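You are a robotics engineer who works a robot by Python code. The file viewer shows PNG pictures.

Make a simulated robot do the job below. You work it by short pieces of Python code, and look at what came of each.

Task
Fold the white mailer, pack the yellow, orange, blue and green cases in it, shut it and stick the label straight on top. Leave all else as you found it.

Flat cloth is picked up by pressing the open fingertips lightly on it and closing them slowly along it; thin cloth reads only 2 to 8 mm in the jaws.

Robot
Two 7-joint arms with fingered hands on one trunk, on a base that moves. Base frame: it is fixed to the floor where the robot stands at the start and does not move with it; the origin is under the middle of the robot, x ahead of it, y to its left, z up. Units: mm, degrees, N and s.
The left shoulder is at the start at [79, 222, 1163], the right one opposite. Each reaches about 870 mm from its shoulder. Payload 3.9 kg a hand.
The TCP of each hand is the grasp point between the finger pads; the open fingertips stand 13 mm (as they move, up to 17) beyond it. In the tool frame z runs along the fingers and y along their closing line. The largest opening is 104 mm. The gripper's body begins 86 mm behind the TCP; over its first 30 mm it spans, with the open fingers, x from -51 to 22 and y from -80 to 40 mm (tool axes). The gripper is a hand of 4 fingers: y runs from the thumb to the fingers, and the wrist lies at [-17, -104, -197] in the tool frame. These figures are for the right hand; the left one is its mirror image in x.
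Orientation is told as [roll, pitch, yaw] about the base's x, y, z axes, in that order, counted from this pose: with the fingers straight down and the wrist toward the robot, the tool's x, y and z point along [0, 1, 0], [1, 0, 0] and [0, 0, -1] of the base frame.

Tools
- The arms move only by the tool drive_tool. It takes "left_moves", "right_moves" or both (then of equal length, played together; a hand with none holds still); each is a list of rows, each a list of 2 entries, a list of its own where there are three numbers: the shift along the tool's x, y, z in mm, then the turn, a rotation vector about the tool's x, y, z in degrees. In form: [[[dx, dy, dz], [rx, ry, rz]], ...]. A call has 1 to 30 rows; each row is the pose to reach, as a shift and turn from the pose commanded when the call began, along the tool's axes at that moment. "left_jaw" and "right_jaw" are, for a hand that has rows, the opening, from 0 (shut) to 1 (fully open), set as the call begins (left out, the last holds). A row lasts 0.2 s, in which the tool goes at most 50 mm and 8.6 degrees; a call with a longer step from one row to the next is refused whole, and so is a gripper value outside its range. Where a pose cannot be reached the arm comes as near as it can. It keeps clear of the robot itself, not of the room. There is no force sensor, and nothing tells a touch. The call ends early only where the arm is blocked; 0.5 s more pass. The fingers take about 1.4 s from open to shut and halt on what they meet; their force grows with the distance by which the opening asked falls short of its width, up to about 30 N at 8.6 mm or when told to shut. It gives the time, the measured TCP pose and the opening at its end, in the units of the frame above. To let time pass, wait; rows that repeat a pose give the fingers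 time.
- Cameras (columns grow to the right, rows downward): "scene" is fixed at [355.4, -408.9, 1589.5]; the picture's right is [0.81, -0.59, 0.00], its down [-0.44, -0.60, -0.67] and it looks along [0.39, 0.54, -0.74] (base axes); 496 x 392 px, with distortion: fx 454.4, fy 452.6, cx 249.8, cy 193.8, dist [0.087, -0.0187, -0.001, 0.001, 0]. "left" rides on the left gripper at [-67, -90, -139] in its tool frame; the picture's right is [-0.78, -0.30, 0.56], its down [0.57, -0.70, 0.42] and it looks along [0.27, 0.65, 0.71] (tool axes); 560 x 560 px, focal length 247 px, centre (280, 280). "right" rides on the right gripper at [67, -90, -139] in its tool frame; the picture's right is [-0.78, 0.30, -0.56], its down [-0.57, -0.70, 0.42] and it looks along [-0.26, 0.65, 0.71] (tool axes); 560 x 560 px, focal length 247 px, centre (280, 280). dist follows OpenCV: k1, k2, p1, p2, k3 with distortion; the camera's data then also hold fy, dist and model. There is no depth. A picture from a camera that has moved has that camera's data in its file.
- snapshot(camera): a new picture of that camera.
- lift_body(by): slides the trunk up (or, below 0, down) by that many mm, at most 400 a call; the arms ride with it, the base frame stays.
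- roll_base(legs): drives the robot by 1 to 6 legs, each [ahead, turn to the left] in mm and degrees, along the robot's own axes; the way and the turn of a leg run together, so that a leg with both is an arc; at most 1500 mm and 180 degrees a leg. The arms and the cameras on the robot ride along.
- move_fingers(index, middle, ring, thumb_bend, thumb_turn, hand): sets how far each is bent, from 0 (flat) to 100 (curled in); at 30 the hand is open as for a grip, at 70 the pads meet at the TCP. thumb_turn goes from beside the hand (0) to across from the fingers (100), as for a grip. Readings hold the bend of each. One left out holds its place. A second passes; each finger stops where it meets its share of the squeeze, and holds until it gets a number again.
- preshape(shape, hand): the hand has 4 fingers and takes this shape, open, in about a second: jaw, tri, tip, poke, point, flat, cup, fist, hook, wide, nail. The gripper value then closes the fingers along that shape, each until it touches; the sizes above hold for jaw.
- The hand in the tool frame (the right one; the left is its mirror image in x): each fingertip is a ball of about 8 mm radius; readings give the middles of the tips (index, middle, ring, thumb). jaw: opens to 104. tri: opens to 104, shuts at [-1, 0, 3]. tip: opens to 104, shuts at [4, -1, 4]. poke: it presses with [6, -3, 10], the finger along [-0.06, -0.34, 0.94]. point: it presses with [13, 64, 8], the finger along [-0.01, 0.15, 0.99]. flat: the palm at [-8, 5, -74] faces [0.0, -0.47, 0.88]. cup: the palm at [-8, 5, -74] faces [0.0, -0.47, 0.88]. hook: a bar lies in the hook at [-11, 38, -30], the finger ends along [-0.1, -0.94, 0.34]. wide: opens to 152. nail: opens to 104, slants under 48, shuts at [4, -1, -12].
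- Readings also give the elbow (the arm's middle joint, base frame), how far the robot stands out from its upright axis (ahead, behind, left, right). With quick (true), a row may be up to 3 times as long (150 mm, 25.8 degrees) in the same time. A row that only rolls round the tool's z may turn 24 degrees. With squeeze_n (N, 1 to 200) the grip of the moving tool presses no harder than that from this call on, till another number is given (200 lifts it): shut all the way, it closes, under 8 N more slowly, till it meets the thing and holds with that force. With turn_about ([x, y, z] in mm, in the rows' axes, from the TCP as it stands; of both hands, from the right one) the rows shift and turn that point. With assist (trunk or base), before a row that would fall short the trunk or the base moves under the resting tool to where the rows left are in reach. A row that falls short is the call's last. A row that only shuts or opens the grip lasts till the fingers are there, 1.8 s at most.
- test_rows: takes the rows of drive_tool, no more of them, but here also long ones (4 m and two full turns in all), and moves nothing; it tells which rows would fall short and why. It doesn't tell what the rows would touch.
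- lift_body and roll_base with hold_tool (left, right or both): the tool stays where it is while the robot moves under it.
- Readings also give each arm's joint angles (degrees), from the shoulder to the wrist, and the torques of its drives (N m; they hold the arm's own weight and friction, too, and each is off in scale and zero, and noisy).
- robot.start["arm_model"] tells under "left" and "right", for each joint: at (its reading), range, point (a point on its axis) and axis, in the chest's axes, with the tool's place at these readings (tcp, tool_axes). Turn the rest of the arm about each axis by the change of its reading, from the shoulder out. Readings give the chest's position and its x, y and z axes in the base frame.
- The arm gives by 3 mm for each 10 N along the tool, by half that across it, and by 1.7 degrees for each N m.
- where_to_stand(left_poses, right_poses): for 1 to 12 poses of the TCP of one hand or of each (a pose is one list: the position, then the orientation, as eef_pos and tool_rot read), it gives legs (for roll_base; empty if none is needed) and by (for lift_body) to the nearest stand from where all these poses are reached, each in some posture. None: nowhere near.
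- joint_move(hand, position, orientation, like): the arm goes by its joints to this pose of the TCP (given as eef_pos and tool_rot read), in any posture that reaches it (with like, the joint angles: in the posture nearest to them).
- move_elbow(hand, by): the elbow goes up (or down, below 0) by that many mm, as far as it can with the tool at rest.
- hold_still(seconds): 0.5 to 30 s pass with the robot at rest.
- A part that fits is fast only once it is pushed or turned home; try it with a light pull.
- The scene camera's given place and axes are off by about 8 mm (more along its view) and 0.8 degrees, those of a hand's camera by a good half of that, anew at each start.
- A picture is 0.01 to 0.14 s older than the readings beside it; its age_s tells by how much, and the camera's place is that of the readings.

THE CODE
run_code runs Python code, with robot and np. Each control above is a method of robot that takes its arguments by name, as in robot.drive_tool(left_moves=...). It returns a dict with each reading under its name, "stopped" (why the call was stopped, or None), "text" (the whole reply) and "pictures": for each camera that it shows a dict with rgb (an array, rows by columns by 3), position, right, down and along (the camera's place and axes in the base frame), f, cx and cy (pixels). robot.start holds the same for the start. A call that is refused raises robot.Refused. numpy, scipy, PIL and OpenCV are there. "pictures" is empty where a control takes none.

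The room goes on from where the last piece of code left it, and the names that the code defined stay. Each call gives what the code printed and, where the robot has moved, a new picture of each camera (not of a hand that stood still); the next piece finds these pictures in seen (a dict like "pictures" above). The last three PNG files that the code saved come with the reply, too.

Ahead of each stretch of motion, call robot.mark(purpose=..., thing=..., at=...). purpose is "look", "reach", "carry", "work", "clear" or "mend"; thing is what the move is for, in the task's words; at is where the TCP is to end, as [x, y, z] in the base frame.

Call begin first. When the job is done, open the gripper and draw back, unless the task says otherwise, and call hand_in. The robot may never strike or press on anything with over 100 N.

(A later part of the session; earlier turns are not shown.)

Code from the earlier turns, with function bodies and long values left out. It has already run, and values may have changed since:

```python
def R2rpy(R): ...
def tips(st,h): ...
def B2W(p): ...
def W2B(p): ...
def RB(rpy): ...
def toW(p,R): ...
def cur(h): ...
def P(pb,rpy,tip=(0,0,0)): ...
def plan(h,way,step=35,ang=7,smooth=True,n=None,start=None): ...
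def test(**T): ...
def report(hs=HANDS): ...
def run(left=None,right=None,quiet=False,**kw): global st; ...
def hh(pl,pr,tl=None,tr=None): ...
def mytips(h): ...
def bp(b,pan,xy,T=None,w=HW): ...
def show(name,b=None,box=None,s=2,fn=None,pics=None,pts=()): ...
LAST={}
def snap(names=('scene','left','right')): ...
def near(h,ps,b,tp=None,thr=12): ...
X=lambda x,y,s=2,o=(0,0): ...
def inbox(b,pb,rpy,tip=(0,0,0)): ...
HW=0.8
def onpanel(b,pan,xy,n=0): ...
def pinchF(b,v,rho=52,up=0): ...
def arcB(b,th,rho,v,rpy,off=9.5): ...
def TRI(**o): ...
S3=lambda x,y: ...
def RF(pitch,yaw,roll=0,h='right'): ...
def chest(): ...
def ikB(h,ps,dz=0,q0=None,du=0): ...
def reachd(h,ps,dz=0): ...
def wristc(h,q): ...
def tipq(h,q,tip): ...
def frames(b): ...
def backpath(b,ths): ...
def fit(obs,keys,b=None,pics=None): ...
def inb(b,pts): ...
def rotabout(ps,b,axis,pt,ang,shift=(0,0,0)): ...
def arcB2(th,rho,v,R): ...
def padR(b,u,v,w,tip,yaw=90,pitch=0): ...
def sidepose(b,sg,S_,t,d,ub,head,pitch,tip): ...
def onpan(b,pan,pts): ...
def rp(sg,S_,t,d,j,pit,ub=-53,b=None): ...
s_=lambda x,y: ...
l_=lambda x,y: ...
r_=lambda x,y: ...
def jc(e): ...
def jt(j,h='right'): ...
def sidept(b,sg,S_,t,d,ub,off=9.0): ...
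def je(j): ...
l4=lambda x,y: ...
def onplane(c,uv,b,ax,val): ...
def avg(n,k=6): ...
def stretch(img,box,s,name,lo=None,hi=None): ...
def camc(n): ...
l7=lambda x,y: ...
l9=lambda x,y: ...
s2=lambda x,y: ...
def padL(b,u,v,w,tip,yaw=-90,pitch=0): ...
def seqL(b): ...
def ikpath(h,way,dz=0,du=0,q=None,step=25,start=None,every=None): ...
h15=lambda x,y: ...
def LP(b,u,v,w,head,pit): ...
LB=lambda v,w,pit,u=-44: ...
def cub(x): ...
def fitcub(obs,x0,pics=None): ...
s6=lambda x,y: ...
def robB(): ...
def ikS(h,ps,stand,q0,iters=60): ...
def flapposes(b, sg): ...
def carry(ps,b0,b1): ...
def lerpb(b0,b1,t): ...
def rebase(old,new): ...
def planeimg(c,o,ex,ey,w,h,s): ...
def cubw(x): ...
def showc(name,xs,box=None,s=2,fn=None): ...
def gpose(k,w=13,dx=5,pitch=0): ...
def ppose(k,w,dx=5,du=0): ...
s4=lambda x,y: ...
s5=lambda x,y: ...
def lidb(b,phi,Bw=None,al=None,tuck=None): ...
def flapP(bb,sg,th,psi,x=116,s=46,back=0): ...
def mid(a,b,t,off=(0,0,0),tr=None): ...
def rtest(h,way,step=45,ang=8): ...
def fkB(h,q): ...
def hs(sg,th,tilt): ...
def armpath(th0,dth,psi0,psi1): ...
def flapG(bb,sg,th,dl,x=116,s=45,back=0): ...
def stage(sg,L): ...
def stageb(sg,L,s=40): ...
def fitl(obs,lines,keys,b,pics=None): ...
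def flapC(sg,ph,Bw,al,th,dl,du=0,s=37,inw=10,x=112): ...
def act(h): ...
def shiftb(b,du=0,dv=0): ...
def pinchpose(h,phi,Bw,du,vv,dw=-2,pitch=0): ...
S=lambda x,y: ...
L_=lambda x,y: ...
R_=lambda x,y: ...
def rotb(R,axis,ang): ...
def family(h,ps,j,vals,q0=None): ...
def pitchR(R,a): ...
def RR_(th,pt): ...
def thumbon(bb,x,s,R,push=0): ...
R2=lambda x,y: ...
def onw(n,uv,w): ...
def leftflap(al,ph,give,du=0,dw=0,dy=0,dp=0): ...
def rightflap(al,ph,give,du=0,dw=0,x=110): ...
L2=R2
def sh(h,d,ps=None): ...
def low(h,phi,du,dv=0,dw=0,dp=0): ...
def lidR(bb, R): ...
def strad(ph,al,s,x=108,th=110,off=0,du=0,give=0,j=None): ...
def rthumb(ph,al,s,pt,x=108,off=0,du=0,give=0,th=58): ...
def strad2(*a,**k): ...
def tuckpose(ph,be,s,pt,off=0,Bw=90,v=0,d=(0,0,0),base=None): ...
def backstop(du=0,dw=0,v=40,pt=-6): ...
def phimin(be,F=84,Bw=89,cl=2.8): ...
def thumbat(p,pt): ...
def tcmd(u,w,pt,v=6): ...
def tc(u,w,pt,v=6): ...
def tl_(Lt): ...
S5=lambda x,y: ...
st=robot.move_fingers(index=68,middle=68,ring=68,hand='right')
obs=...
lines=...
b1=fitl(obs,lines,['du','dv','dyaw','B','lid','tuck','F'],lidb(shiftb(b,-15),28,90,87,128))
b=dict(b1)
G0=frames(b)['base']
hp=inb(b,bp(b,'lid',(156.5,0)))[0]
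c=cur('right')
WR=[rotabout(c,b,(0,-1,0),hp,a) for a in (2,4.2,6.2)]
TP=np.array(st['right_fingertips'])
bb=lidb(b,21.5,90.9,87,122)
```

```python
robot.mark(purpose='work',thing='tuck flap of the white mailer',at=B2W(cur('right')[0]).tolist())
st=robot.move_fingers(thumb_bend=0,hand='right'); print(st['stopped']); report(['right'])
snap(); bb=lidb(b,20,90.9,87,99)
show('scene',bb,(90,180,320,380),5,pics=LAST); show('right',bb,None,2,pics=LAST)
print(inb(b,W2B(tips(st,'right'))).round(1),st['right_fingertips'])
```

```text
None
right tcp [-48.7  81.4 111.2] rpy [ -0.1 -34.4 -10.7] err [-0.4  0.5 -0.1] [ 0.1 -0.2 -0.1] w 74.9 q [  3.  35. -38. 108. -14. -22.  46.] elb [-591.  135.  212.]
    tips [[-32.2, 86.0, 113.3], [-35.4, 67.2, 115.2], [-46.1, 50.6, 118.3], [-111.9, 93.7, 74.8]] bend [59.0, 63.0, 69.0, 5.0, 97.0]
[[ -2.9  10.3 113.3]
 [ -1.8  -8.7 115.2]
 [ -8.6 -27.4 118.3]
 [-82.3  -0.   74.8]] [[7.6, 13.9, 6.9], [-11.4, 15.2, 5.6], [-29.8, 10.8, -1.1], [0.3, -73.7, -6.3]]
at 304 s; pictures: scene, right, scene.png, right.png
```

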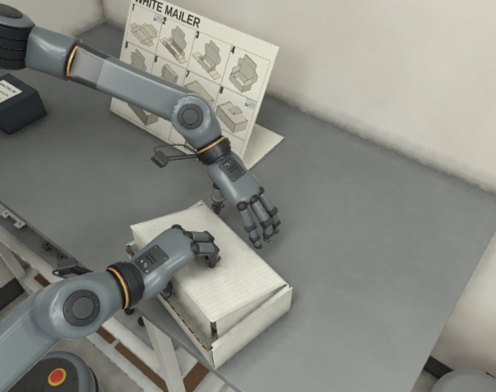

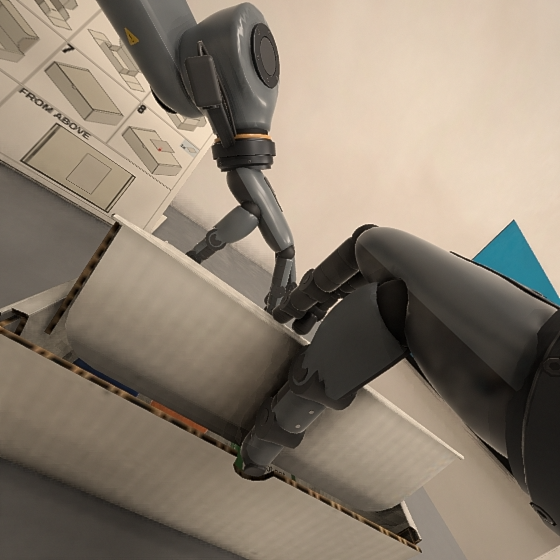

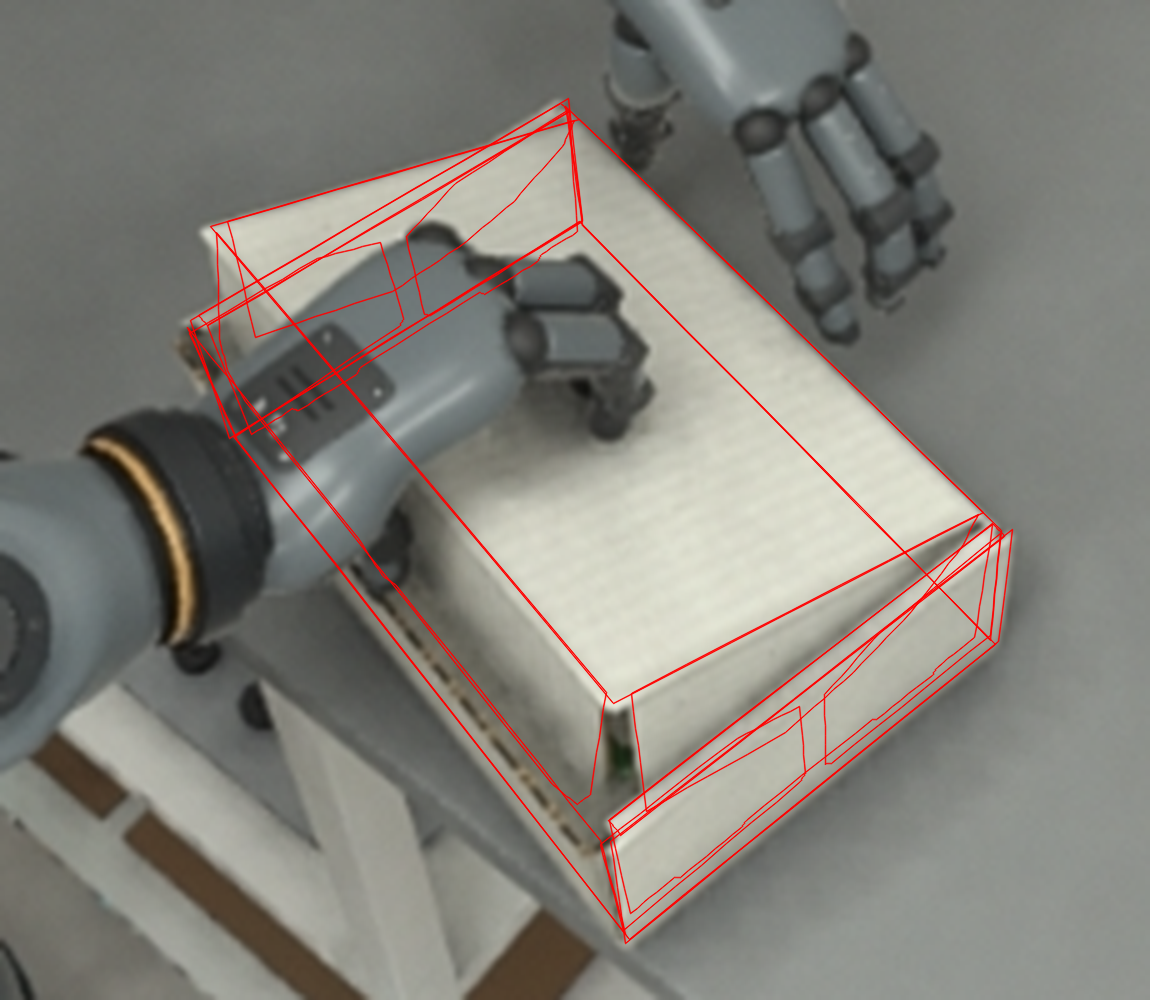

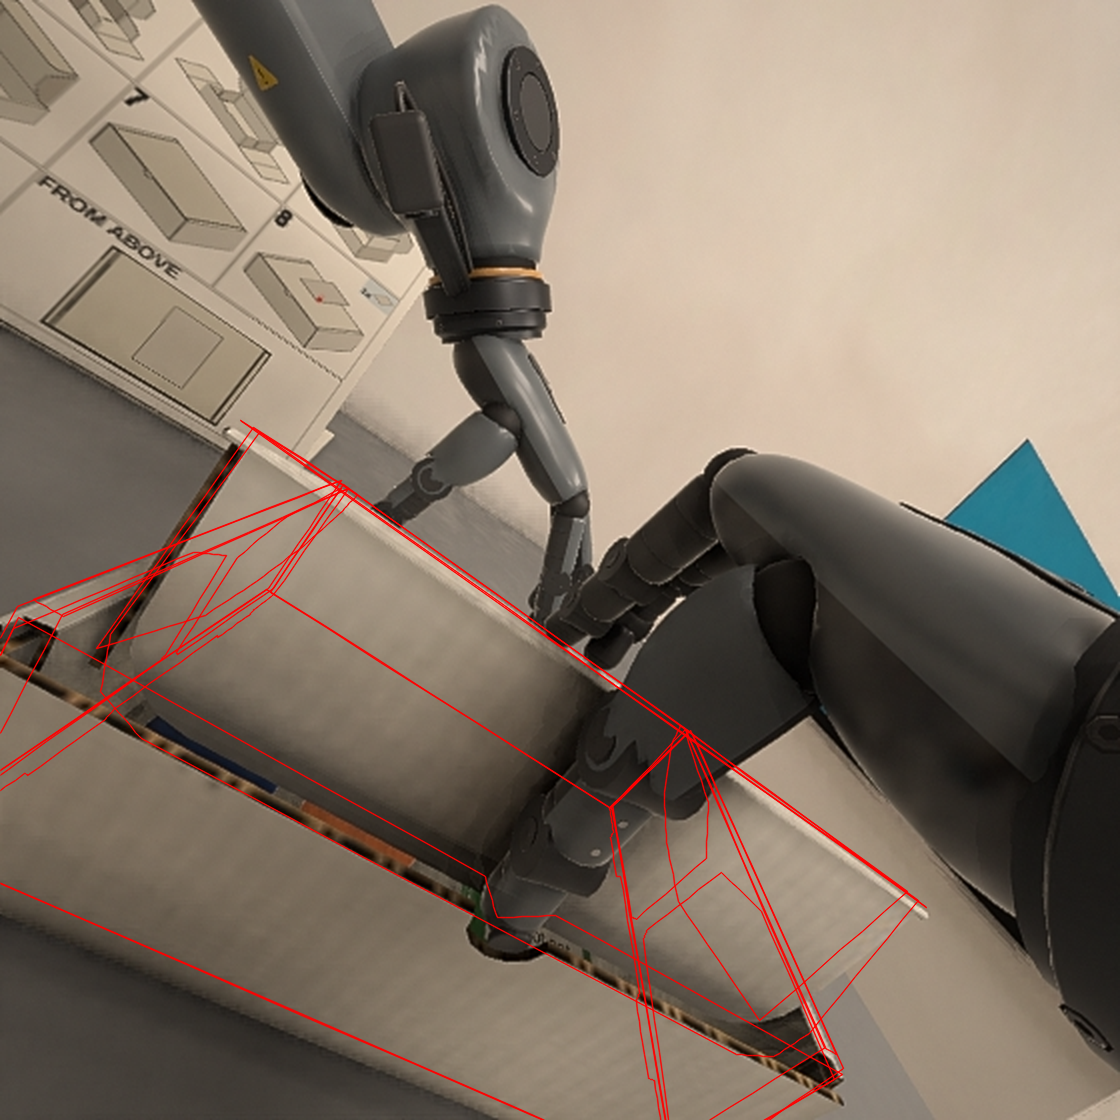

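```python
TP=np.array(st['right_fingertips']); FT=TP[:2].mean(0); c=cur('right')
q0=onpan(lidb(b,20,90.9),'lid',c[0]+c[1]@FT)[0]; print(q0,R2rpy(G0[:3,:3].T@c[1]))
def presspose(ph,pt,dx=0,dz=0):
    T=frames(lidb(b,ph,90.9))['lid']; p=(T@np.r_[q0[0]+dx,q0[1],HW-9.5+dz,1])[:3]
    return P(p,G0[:3,:3]@RB([0,pt,2]),FT)
SEQ=[(19.5,-27,0),(18,-20,.5),(15,-13,1.5),(11,-7,2.5),(6.5,-3,3),(2.5,-1,3),(0,0,3,1),(0,0,3,3)]
WR=[presspose(*a) for a in SEQ]
for ps,a in zip(WR,SEQ): print(inb(b,TP@ps[1].T+ps[0]).round().tolist(),near('right',ps,dict(lidb(b,a[0],90.9,87,84+a[0]*.8),F=82),TP,8),hh(act('left'),ps,mytips('left'),TP)[0])
test(right=WR)
robot.mark(purpose='work',thing='lid of the white mailer',at=B2W(WR[-1][0]).tolist())
run(right=WR)
snap(); bb=dict(lidb(b,0,90,87,85),F=84)
show('scene',bb,(90,180,320,380),5,pics=LAST); show('left',bb,None,2,pics=LAST); show('right',bb,None,2,pics=LAST)
print(inb(b,W2B(tips(st,'right'))).round(1),st['right_fingertips'])
```

```text
[246.2   0.4  -7. ] [ -0.3 -34.2   2.4]
[[-2.0, 10.0, 114.0], [-1.0, -9.0, 116.0], [-7.0, -28.0, 120.0], [-86.0, -0.0, 86.0]] {'thumb-F': 7, 'mid-lid': 2, 'ring-lid': 4, 'thumb-lid': -2, 'idx-lid': 0, 'thumb-tuck': -2} 77.8
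[[-4.0, 10.0, 112.0], [-2.0, -9.0, 114.0], [-8.0, -28.0, 119.0], [-90.0, -0.0, 95.0]] {'mid-lid': 2, 'ring-lid': 5, 'thumb-lid': 0, 'idx-lid': 0, 'thumb-tuck': 0} 76.2
[[-7.0, 10.0, 108.0], [-5.0, -9.0, 110.0], [-10.0, -28.0, 115.0], [-95.0, -1.0, 101.0]] {'mid-lid': 2, 'ring-lid': 6, 'thumb-lid': 3, 'idx-lid': 0, 'thumb-tuck': 3} 74.1
[[-10.0, 10.0, 102.0], [-8.0, -9.0, 104.0], [-13.0, -28.0, 110.0], [-98.0, -1.0, 105.0]] {'mid-lid': 2, 'ring-lid': 7, 'idx-lid': 0} 72.9
[[-12.0, 10.0, 96.0], [-10.0, -9.0, 97.0], [-14.0, -28.0, 103.0], [-100.0, -1.0, 104.0]] {'mid-lid': 2, 'ring-lid': 8, 'idx-lid': 0} 72.5
[[-13.0, 10.0, 89.0], [-11.0, -9.0, 90.0], [-15.0, -28.0, 97.0], [-101.0, -1.0, 101.0]] {'mid-lid': 1, 'ring-lid': 8, 'idx-lid': 0} 72.0
[[-14.0, 10.0, 84.0], [-12.0, -9.0, 85.0], [-16.0, -28.0, 92.0], [-101.0, -0.0, 97.0]] {'mid-lid': 0, 'ring-lid': 7, 'idx-lid': -1} 71.7
[[-14.0, 10.0, 82.0], [-12.0, -9.0, 83.0], [-16.0, -28.0, 90.0], [-101.0, -0.0, 95.0]] {'mid-lid': -2, 'ring-lid': 5, 'idx-lid': -3} 71.7
every row is in reach
right fingertips at the last pose, as now bent (base frame): [[538.0, -10.0, 933.0], [540.0, -29.0, 935.0], [538.0, -48.0, 941.0], [451.0, -26.0, 946.0]]
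right tcp [-57.7  83.9  86.7] rpy [  0.1  -0.1 -11.2] err [ 0.3  0.7 -2.3] [ 0.1 -0.1 -0.3] w 75.5 q [ 30.  47. -53. 110.  29. -58.  40.] elb [-513.   35.  288.]
    tips [[-45.4, 89.2, 80.0], [-45.0, 69.7, 81.1], [-53.0, 52.5, 87.8], [-134.1, 98.5, 94.8]] bend [61.0, 63.0, 69.0, 0.0, 97.0]
[[ -16.6   10.5   80. ]
 [ -11.8   -8.4   81.1]
 [ -15.7  -27.    87.8]
 [-105.    -0.3   94.8]] [[7.6, 11.0, 6.7], [-11.4, 15.2, 5.6], [-29.8, 10.8, -1.1], [-0.5, -77.7, -8.2]]
at 306 s; pictures: scene, right, scene.png, left.png, right.png
```

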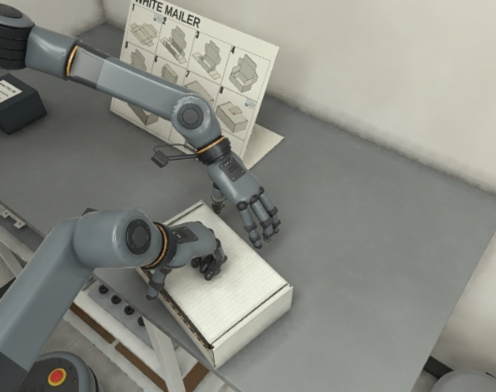

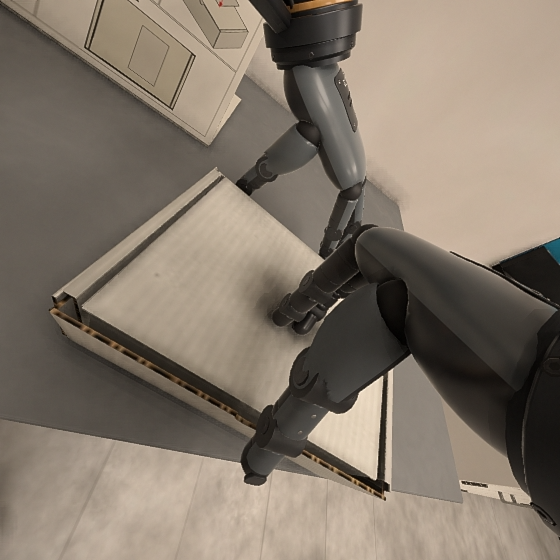

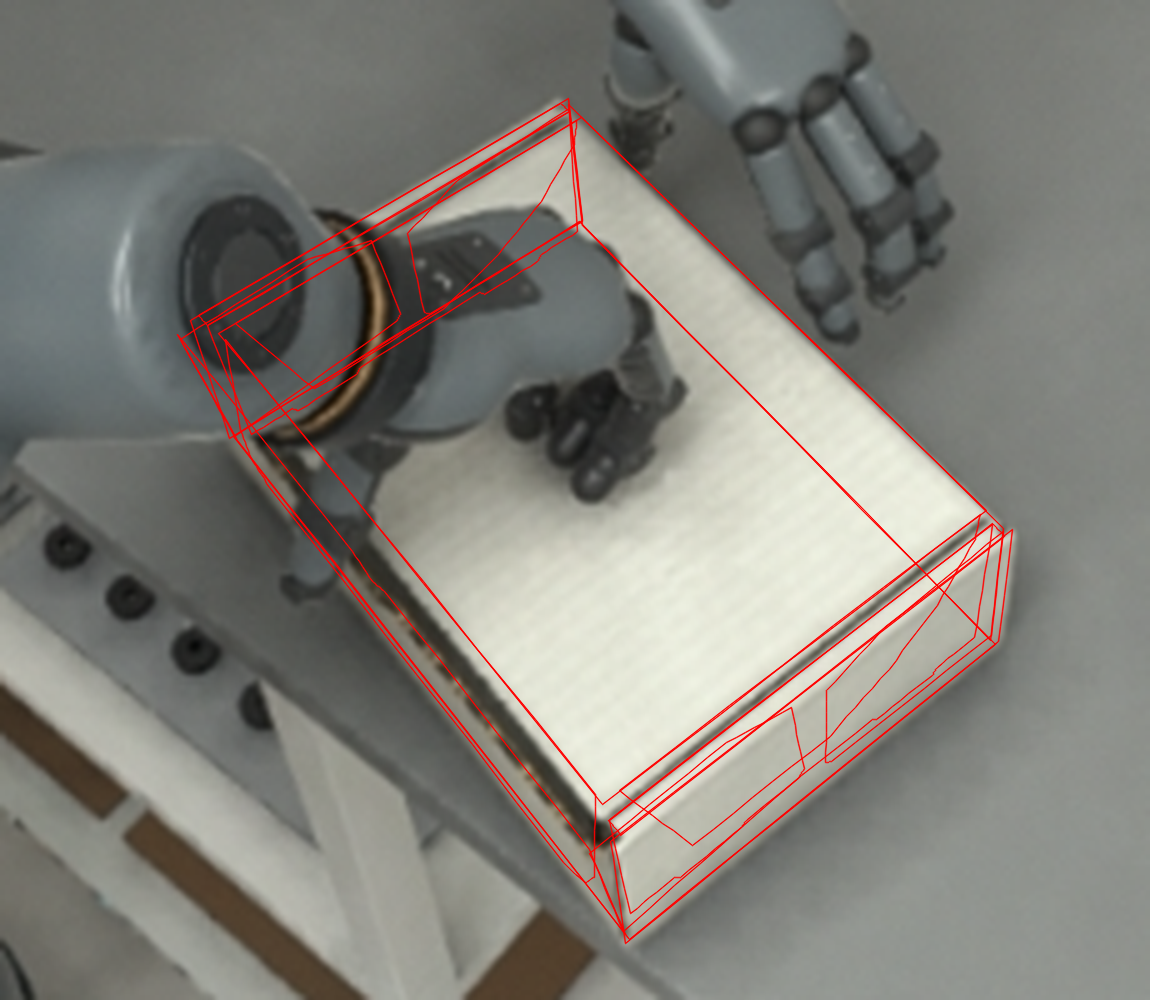

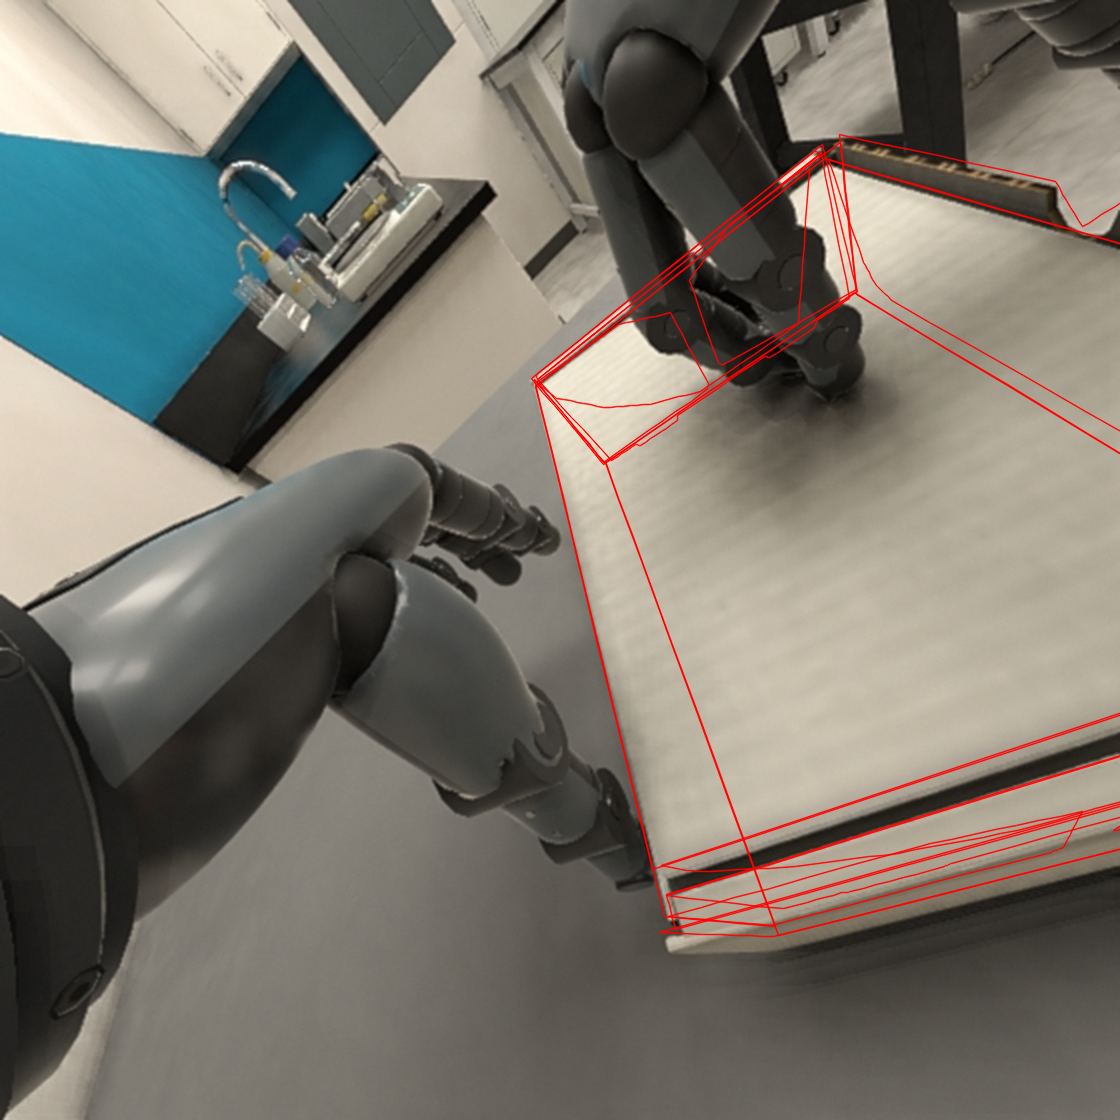

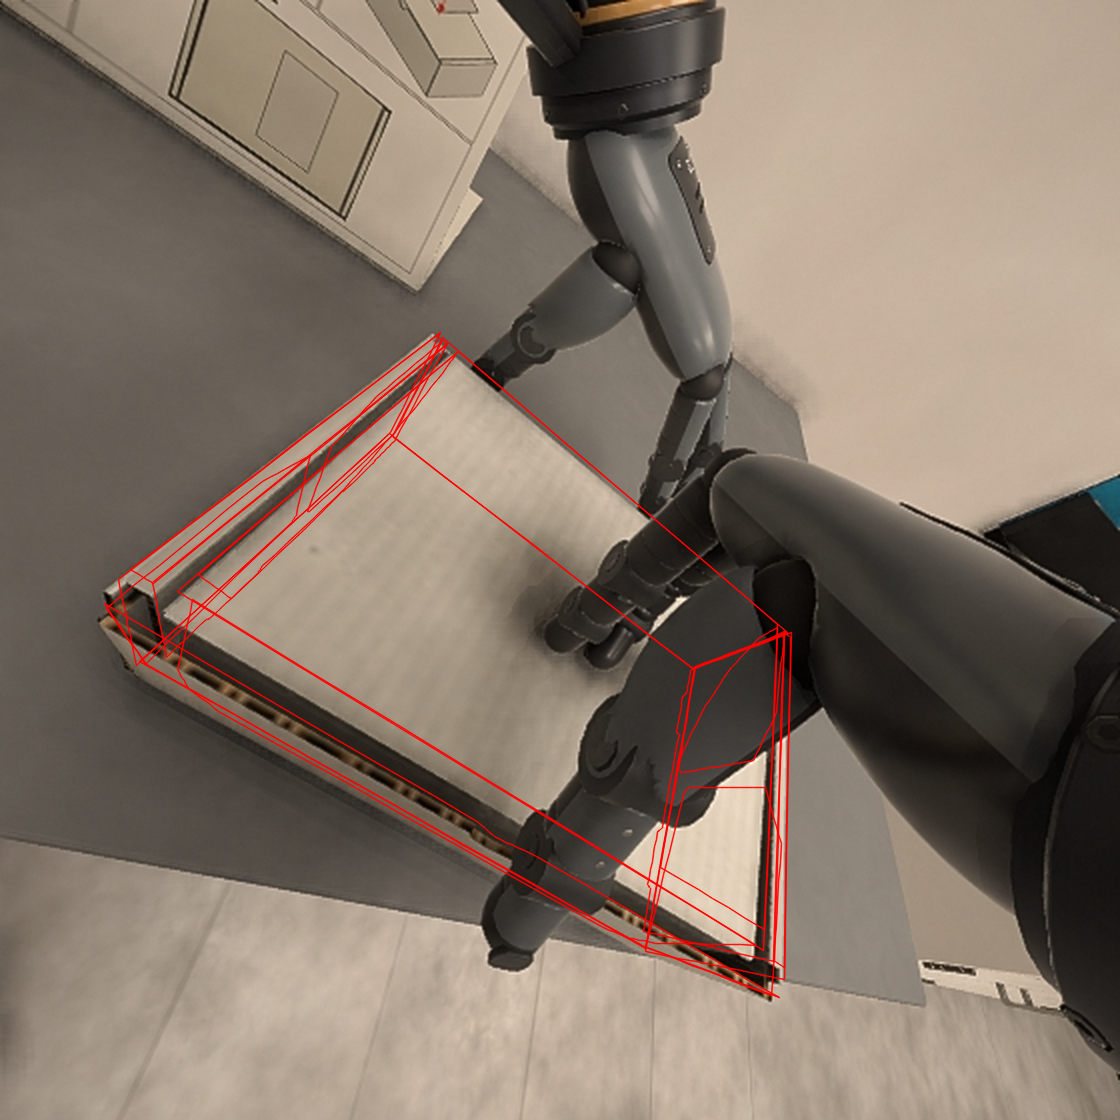

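```python
avg('scene',6)
show('scene',None,(0,55,80,145),11,pics=LAST)
print(robB(), chest())
def W6(ps):
    p,R=toW(*ps); return list(p)+list(R2rpy(R))
for pt in (-75,-68):
  for yw in (0,15,30):
    ps=P((-16,799,75),[0,pt,yw]); best=[]
    for q0 in ([0,20,0,100,0,0,0],[-20,30,30,100,0,30,0],[0,40,-40,110,0,30,60],[-30,10,40,90,-90,40,90],[-30,10,40,90,90,-40,-90]):
        q,e,a,pts=ikB('left',ps,q0=q0); best.append((round(e+3*a),q.round().astype(int).tolist(),pts[3].round().astype(int).tolist()))
    print(pt,yw,sorted(best)[:3])
print(robot.where_to_stand(left_poses=[W6(P((-16,799,75),[0,-72,0]))])['text'])
```

```text
(array([-450.7,  496.6,  458.4]), np.float64(-37.08491549417267)) (array([  32.4,  269.6, 1310.4]), array([[ 0.9,  0.4,  0. ],
       [-0.4,  0.9,  0. ],
       [ 0. , -0. ,  1. ]]))
-75 0 [(0, [-55, -7, 16, 97, 14, 63, 5], [-468, 719, 264]), (0, [-53, -10, 19, 96, 10, 63, 8], [-467, 707, 259]), (0, [-50, -15, 25, 95, 2, 63, 14], [-463, 680, 248])]
-75 15 [(0, [-55, -11, 11, 104, 27, 60, -14], [-477, 696, 265]), (0, [-54, -15, 14, 104, 23, 59, -11], [-476, 680, 260]), (0, [-54, -14, 13, 104, 24, 59, -12], [-476, 684, 261])]
-75 30 [(0, [-54, -13, 7, 109, 43, 64, -35], [-474, 686, 259]), (0, [-54, -12, 6, 109, 44, 64, -36], [-473, 690, 260]), (0, [-54, 25, -14, 112, 75, 91, -51], [-396, 841, 294])]
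-68 0 [(0, [-58, -9, 16, 103, 12, 54, 7], [-483, 715, 277]), (0, [-57, -11, 18, 103, 8, 53, 9], [-482, 703, 272]), (0, [-54, -15, 23, 101, 1, 54, 15], [-479, 682, 263])]
-68 15 [(0, [-59, -15, 11, 111, 27, 50, -14], [-491, 684, 277]), (0, [-59, -14, 11, 111, 27, 50, -14], [-491, 685, 277]), (0, [-59, -13, 10, 111, 29, 50, -16], [-492, 692, 280])]
-68 30 [(0, [-59, -10, 3, 117, 53, 58, -42], [-486, 704, 277]), (0, [-58, -12, 4, 116, 50, 56, -41], [-487, 694, 275]), (0, [-56, 35, -17, 119, 88, 94, -55], [-369, 874, 320])]
legs: []
by: 0.0
at 306 s; pictures: scene, scene.png
```

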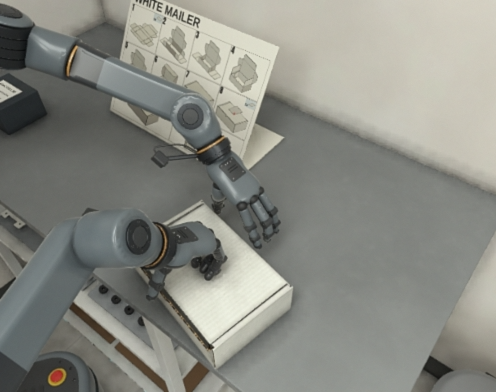

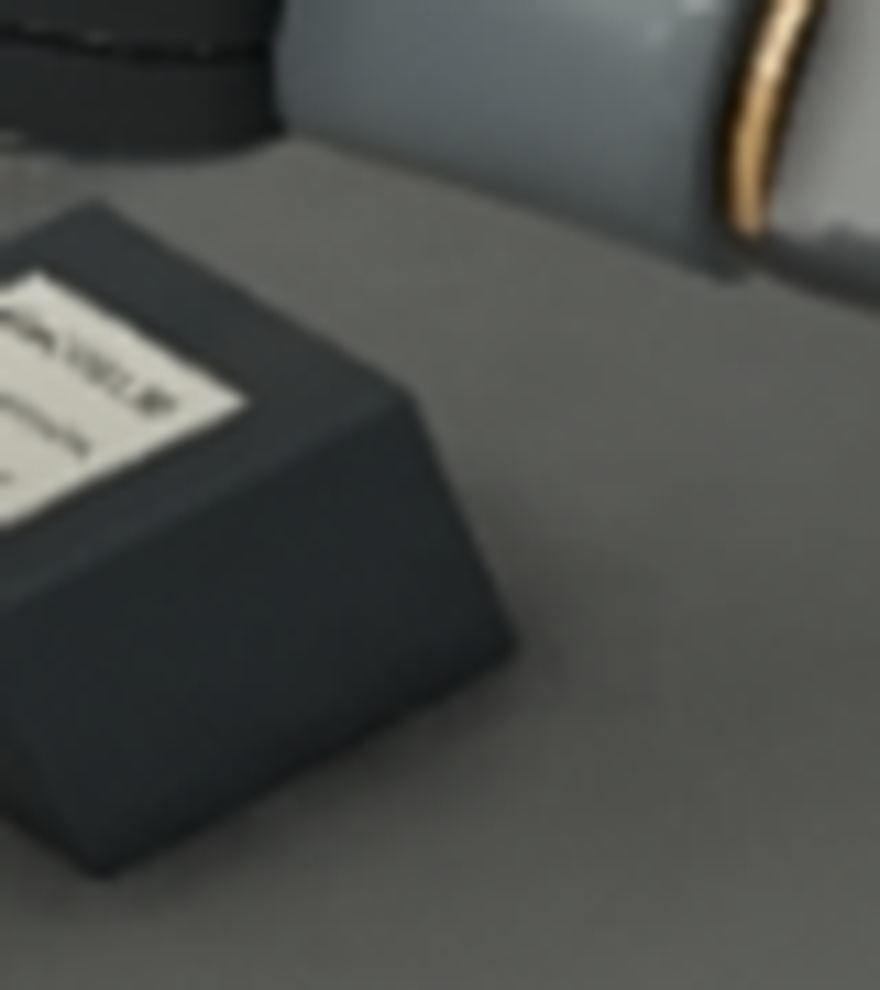

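```python
qp=[-55,-7,16,97,14,60,5]
def lay(du,dv,yw,pt=-72):
    c,s=np.cos(np.radians(yw)),np.sin(np.radians(yw)); return P((du-44*c+17*s,dv-44*s-17*c,103),[0,pt,yw])
for du,dv,yw in [(-32,75,-13),(0,100,-45),(0,150,-45),(10,200,-45),(10,250,-30),(10,300,-30),(10,350,-30),(10,350,-15),(10,420,-15),(10,420,-30),(10,500,-15)]:
    ps=lay(du,dv,yw); q,e,a,pts=ikB('left',ps,q0=qp); q2,e2,a2,pts2=ikB('left',ps,q0=[10,0,30,70,-60,40,60])
    w=robot.where_to_stand(left_poses=[W6(ps)])['text'].replace('\n',' ')
    print((du,dv,yw),round(e+3*a),q.round().astype(int).tolist(),pts[3].round(),'|',round(e2+3*a2),q2.round().astype(int).tolist(),pts2[3].round(),w)
```

```text
(-32, 75, -13) 0 [38, -20, -71, 42, 104, 101, -75] [-224.  427.  250.] | 0 [38, -20, -71, 42, 104, 101, -75] [-224.  427.  250.] legs: [[0.0, -63.4], [167.7, 0.0], [0.0, 63.4]] by: 0.0
(0, 100, -45) 0 [-13, -18, -32, 81, 14, 36, -38] [-350.  568.  189.] | 0 [-12, -15, -34, 82, 22, 37, -43] [-337.  578.  183.] legs: [] by: -100.0
(0, 150, -45) 0 [-22, -16, -31, 88, 3, 36, -28] [-377.  597.  194.] | 0 [-21, -15, -32, 88, 7, 35, -31] [-372.  602.  191.] legs: [] by: 0.0
(10, 200, -45) 0 [-27, -12, -29, 94, -1, 35, -21] [-388.  628.  196.] | 0 [-28, -14, -28, 93, -4, 36, -19] [-392.  623.  198.] legs: [] by: 0.0
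(10, 250, -30) 0 [-34, -15, -33, 97, 13, 43, -41] [-417.  628.  211.] | 0 [-32, -12, -35, 99, 20, 43, -45] [-407.  640.  205.] legs: [] by: 0.0
(10, 300, -30) 0 [-40, -13, -31, 102, 7, 43, -32] [-437.  651.  224.] | 0 [-40, -11, -32, 103, 10, 43, -35] [-432.  658.  221.] legs: [] by: 0.0
(10, 350, -30) 0 [-46, -9, -28, 106, 3, 44, -25] [-450.  676.  236.] | 0 [-46, -10, -28, 106, 2, 44, -25] [-451.  674.  237.] legs: [] by: 0.0
(10, 350, -15) 0 [-42, -12, -35, 104, 23, 53, -51] [-442.  656.  228.] | 0 [-39, -7, -37, 106, 31, 54, -57] [-425.  676.  218.] legs: [] by: 0.0
(10, 420, -15) 0 [-51, -10, -30, 110, 16, 51, -40] [-468.  680.  252.] | 0 [-50, -7, -31, 111, 20, 52, -43] [-461.  692.  248.] legs: [] by: 0.0
(10, 420, -30) 0 [-52, -5, -23, 110, 0, 47, -15] [-464.  707.  255.] | 0 [-53, -9, -21, 109, -6, 47, -10] [-472.  688.  258.] legs: [] by: 0.0
(10, 500, -15) 0 [-58, -7, -23, 114, 12, 52, -27] [-485.  705.  276.] | 0 [-58, -7, -23, 114, 11, 52, -26] [-486.  702.  276.] legs: [] by: 0.0
at 306 s; pictures: scene
```

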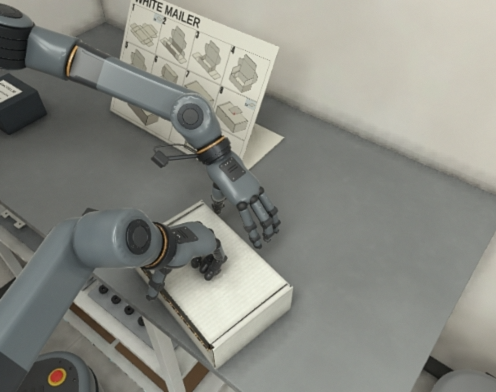

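```python
avg('right',3)
obs=[('scene','lid',(315,-114),S5(597,815)),('scene','SR',(82.5,-201),S5(1008,537)),('scene','SR',(-82.5,-125.2),S5(624,937)),('scene','SR',(-82.5,-201),S5(614,842)),('scene','SL',(82.5,201),S5(563,100)),
('left','SL',(82.5,201),L2(668,947)),('left','lid',(156.5,-114),L2(538,380)),('right','lid',(315,114),R2(165,615)),('right','lid',(315,-114),R2(753,960)),('right','SR',(-82.5,-201),R2(781,978)),('right','SL',(-82.5,201),R2(105,594)),('right','SL',(82.5,201),R2(434,336)),('right','F',(-157,122.7),R2(103,620)),('right','F',(-157,-122.7),R2(770,995)),('right','SL',(-82.5,125.2),R2(128,668))]
lines=[('right','F',(-157,100),(-157,20),R2(300,732)),('left','F',(-157,-100),(-157,-20),L2(950,166))]
b1=fitl(obs,lines,['du','dv','dyaw','B','lid','F'],dict(lidb(b,-1,90,87,85),F=84))
show('right',b1,(30,150,420,520),3,pics=LAST); print(inb(b1,W2B(tips(st,'right'))).round(1),st['right_joint torques'])
for F_ in (b1['F'],): print(inb(b1,bp(b1,'F',(-157,50))),inb(b1,bp(b1,'lid',(315,0))))
```

```text
{'du': -32.9, 'dv': 76.0, 'dyaw': -12.1, 'B': 92.2, 'lid': 89.4, 'F': 84.2} phi -1.6 res [0.5 2.4 1.4 0.3 0.9 6.  2.1 2.  1.6 1.8 3.2 2.1 4.9 4.9 2.5 2.1 4.7]
[[ -15.1   10.3   80. ]
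 [ -10.6   -8.6   81.1]
 [ -14.7  -27.1   87.8]
 [-103.6    0.8   94.8]] [10.01, 4.83, 7.52, 4.39, -1.13, 0.34, 0.01]
[[-88.5  50.   76.4]] [[-80.3  -0.   71.6]]
at 306 s; pictures: right.png
```

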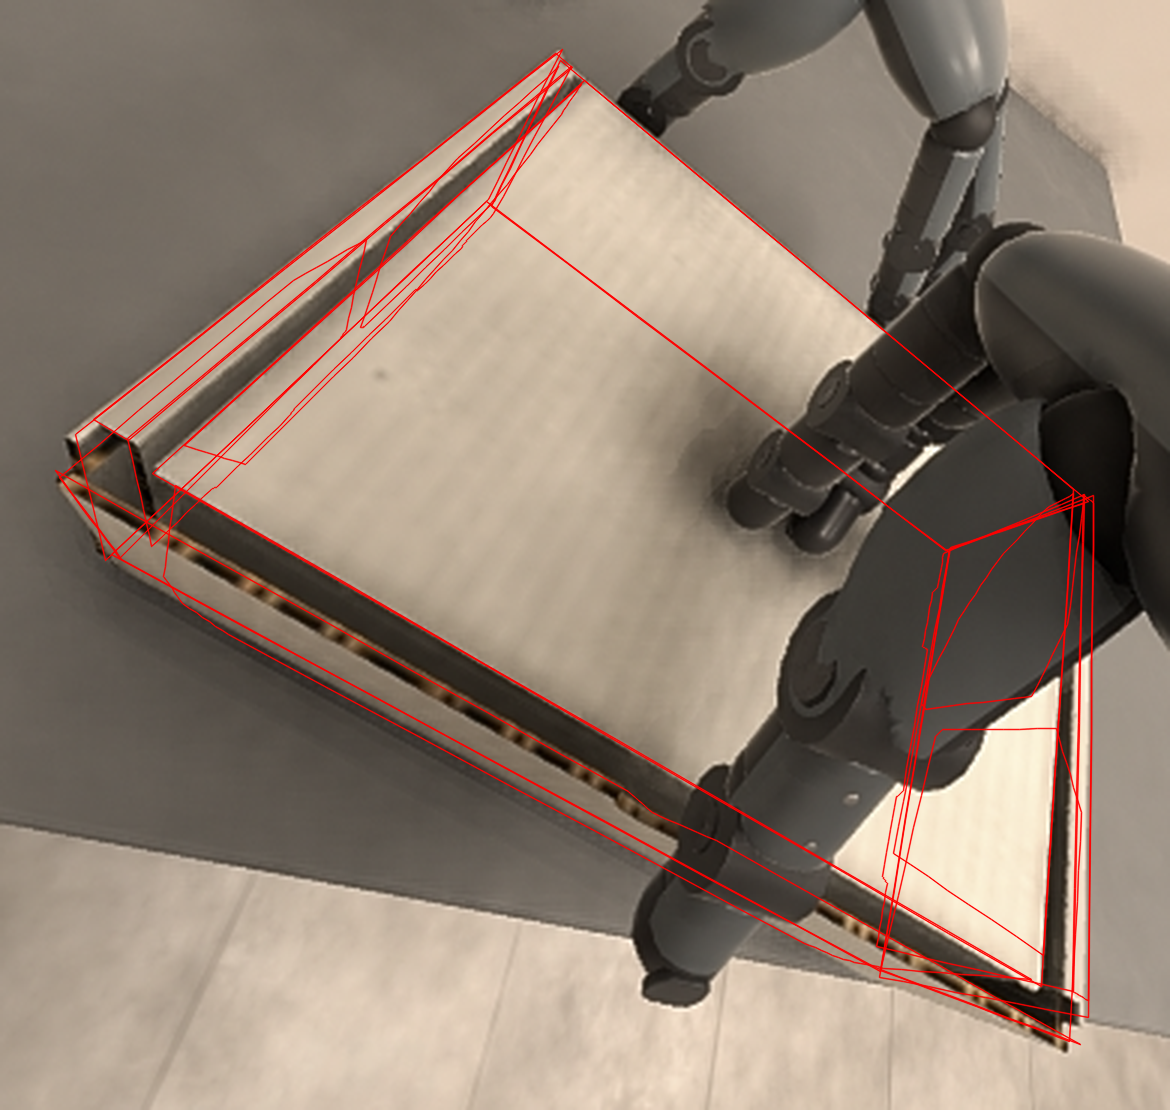

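```python
b=BA=BOX=dict(b1); G0=frames(b)['base']
for n in ('scene','left','right'): avg(n,4)
show('scene',None,None,2); show('left',None,None,2); show('right',None,None,2)
report()
print(st.keys())
```

```text
left tcp [80.  92.8 60.5] rpy [  0.2  -5.9 -96.6] err [ 1.4 -0.1 -1.5] [ 0.1 -0.2 -0.1] w 103.9 q [ 57.  28. -66.  46. -73.  37. 126.] elb [ -8. 523. 336.]
    tips [[60.7, 35.7, 63.6], [83.9, 32.1, 62.5], [107.9, 30.0, 65.8], [87.0, 152.9, 53.5]] bend [30.0, 30.0, 30.0, 30.0, 97.0]
right tcp [-57.7  83.9  86.7] rpy [  0.1  -0.1 -11.2] err [ 0.3  0.7 -2.3] [ 0.1 -0.1 -0.3] w 75.5 q [ 30.  47. -53. 110.  29. -58.  40.] elb [-513.   35.  288.]
    tips [[-45.4, 89.2, 80.0], [-45.0, 69.7, 81.1], [-53.0, 52.5, 87.8], [-134.1, 98.5, 94.8]] bend [61.0, 63.0, 69.0, 0.0, 97.0]
dict_keys(['stopped', 'text', 'time', 'left_eef_pos', 'left_tool_rot', 'left_gripper_width', 'left_shape', 'left_bend', 'left_fingertips', 'left_joint angles', 'left_joint torques', 'left_elbow', 'right_eef_pos', 'right_tool_rot', 'right_gripper_width', 'right_shape', 'right_bend', 'right_fingertips', 'right_joint angles', 'right_joint torques', 'right_elbow', "right joints allow a turn about the tool's z of", 'trunk travel left (down, up)', 'robot x, y, heading', 'stands out', 'chest position', 'chest axes', 'pictures'])
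at 306 s; pictures: scene.png, left.png, right.png
```

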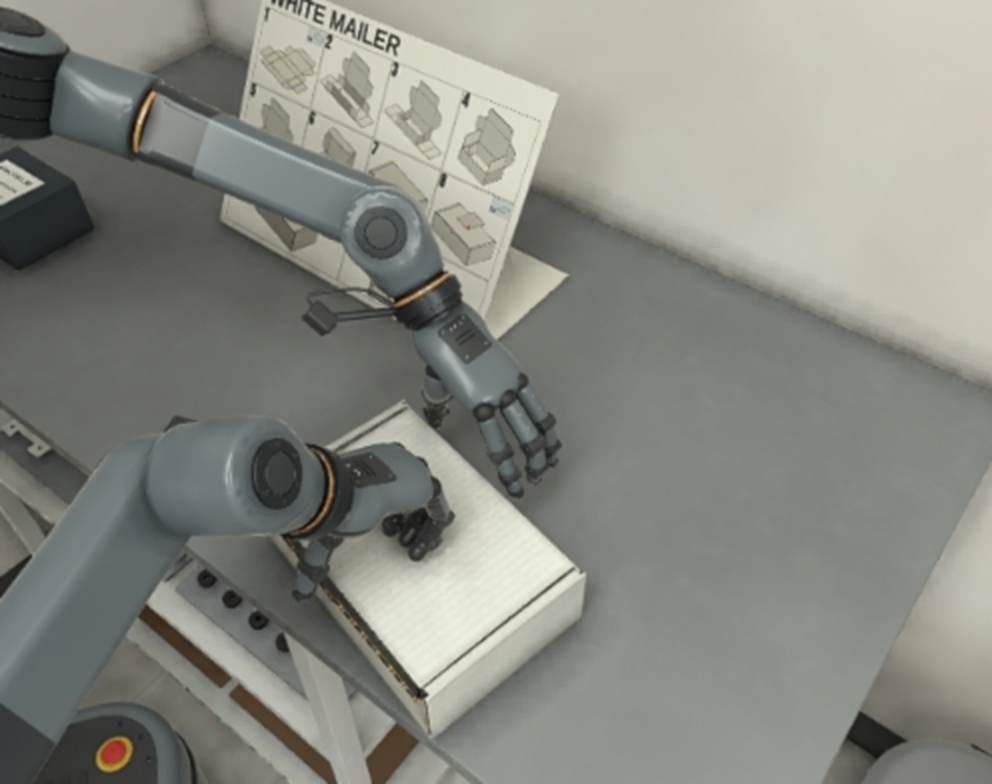

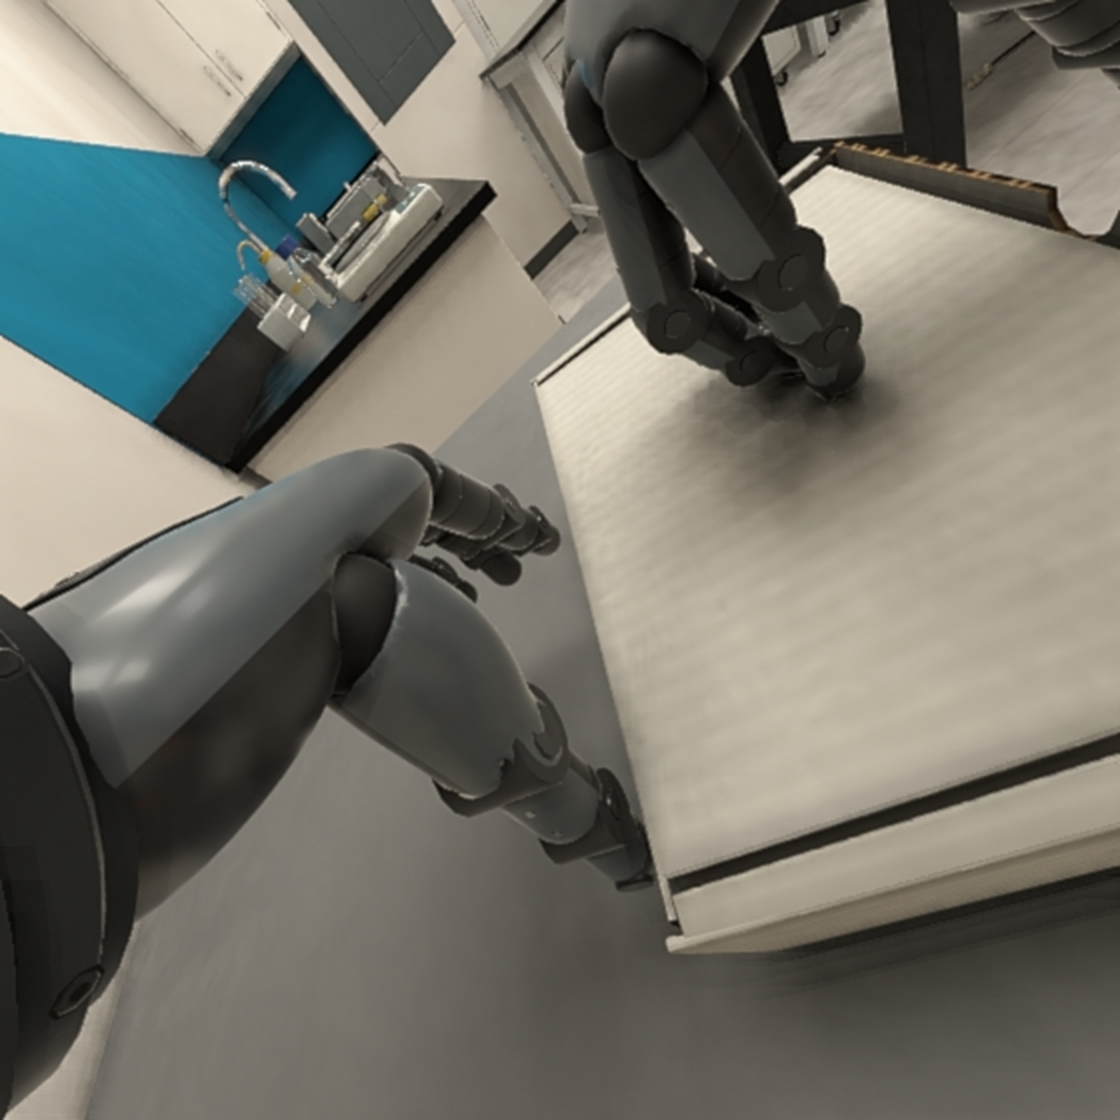

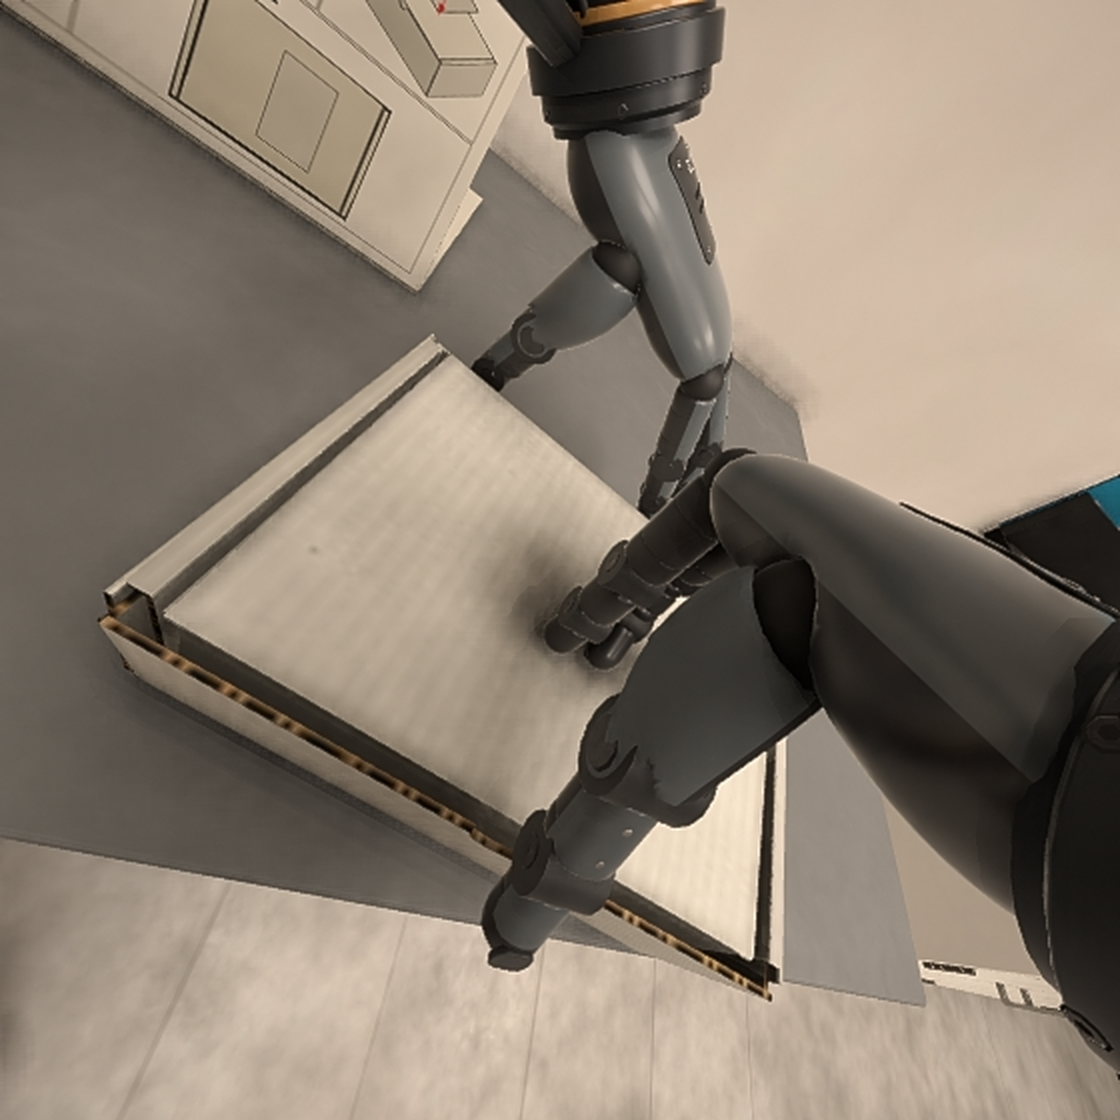

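```python
p,R=cur('right')
way=[sh('right',(0,0,16)),sh('right',(-22,-18,30))]
robot.mark(purpose='clear',thing='lid of the white mailer',at=B2W(way[-1][0]).tolist())
run(right=plan('right',way,step=14),right_jaw=1.0)
for n in ('scene','left','right'): avg(n,4)
show('scene',b,(250,160,496,392),4) if False else show('scene',b,(110,160,330,380),4)
show('left',b,None,2); show('right',b,None,2)
```

```text
right tcp [-82.6  69.6 115.8] rpy [  0.1  -0.2 -11.2] err [ 0.7 -0.6 -3.2] [ 0.1 -0.2 -0.3] w 95.8 q [ 29.  52. -49. 117.  33. -60.  39.] elb [-538.   28.  304.]
    tips [[-23.9, 70.4, 113.0], [-26.1, 47.0, 112.0], [-31.6, 23.7, 115.1], [-141.5, 81.4, 115.3]] bend [31.0, 30.0, 30.0, 35.0, 98.0]
at 308 s; pictures: scene, right, scene.png, left.png, right.png
```

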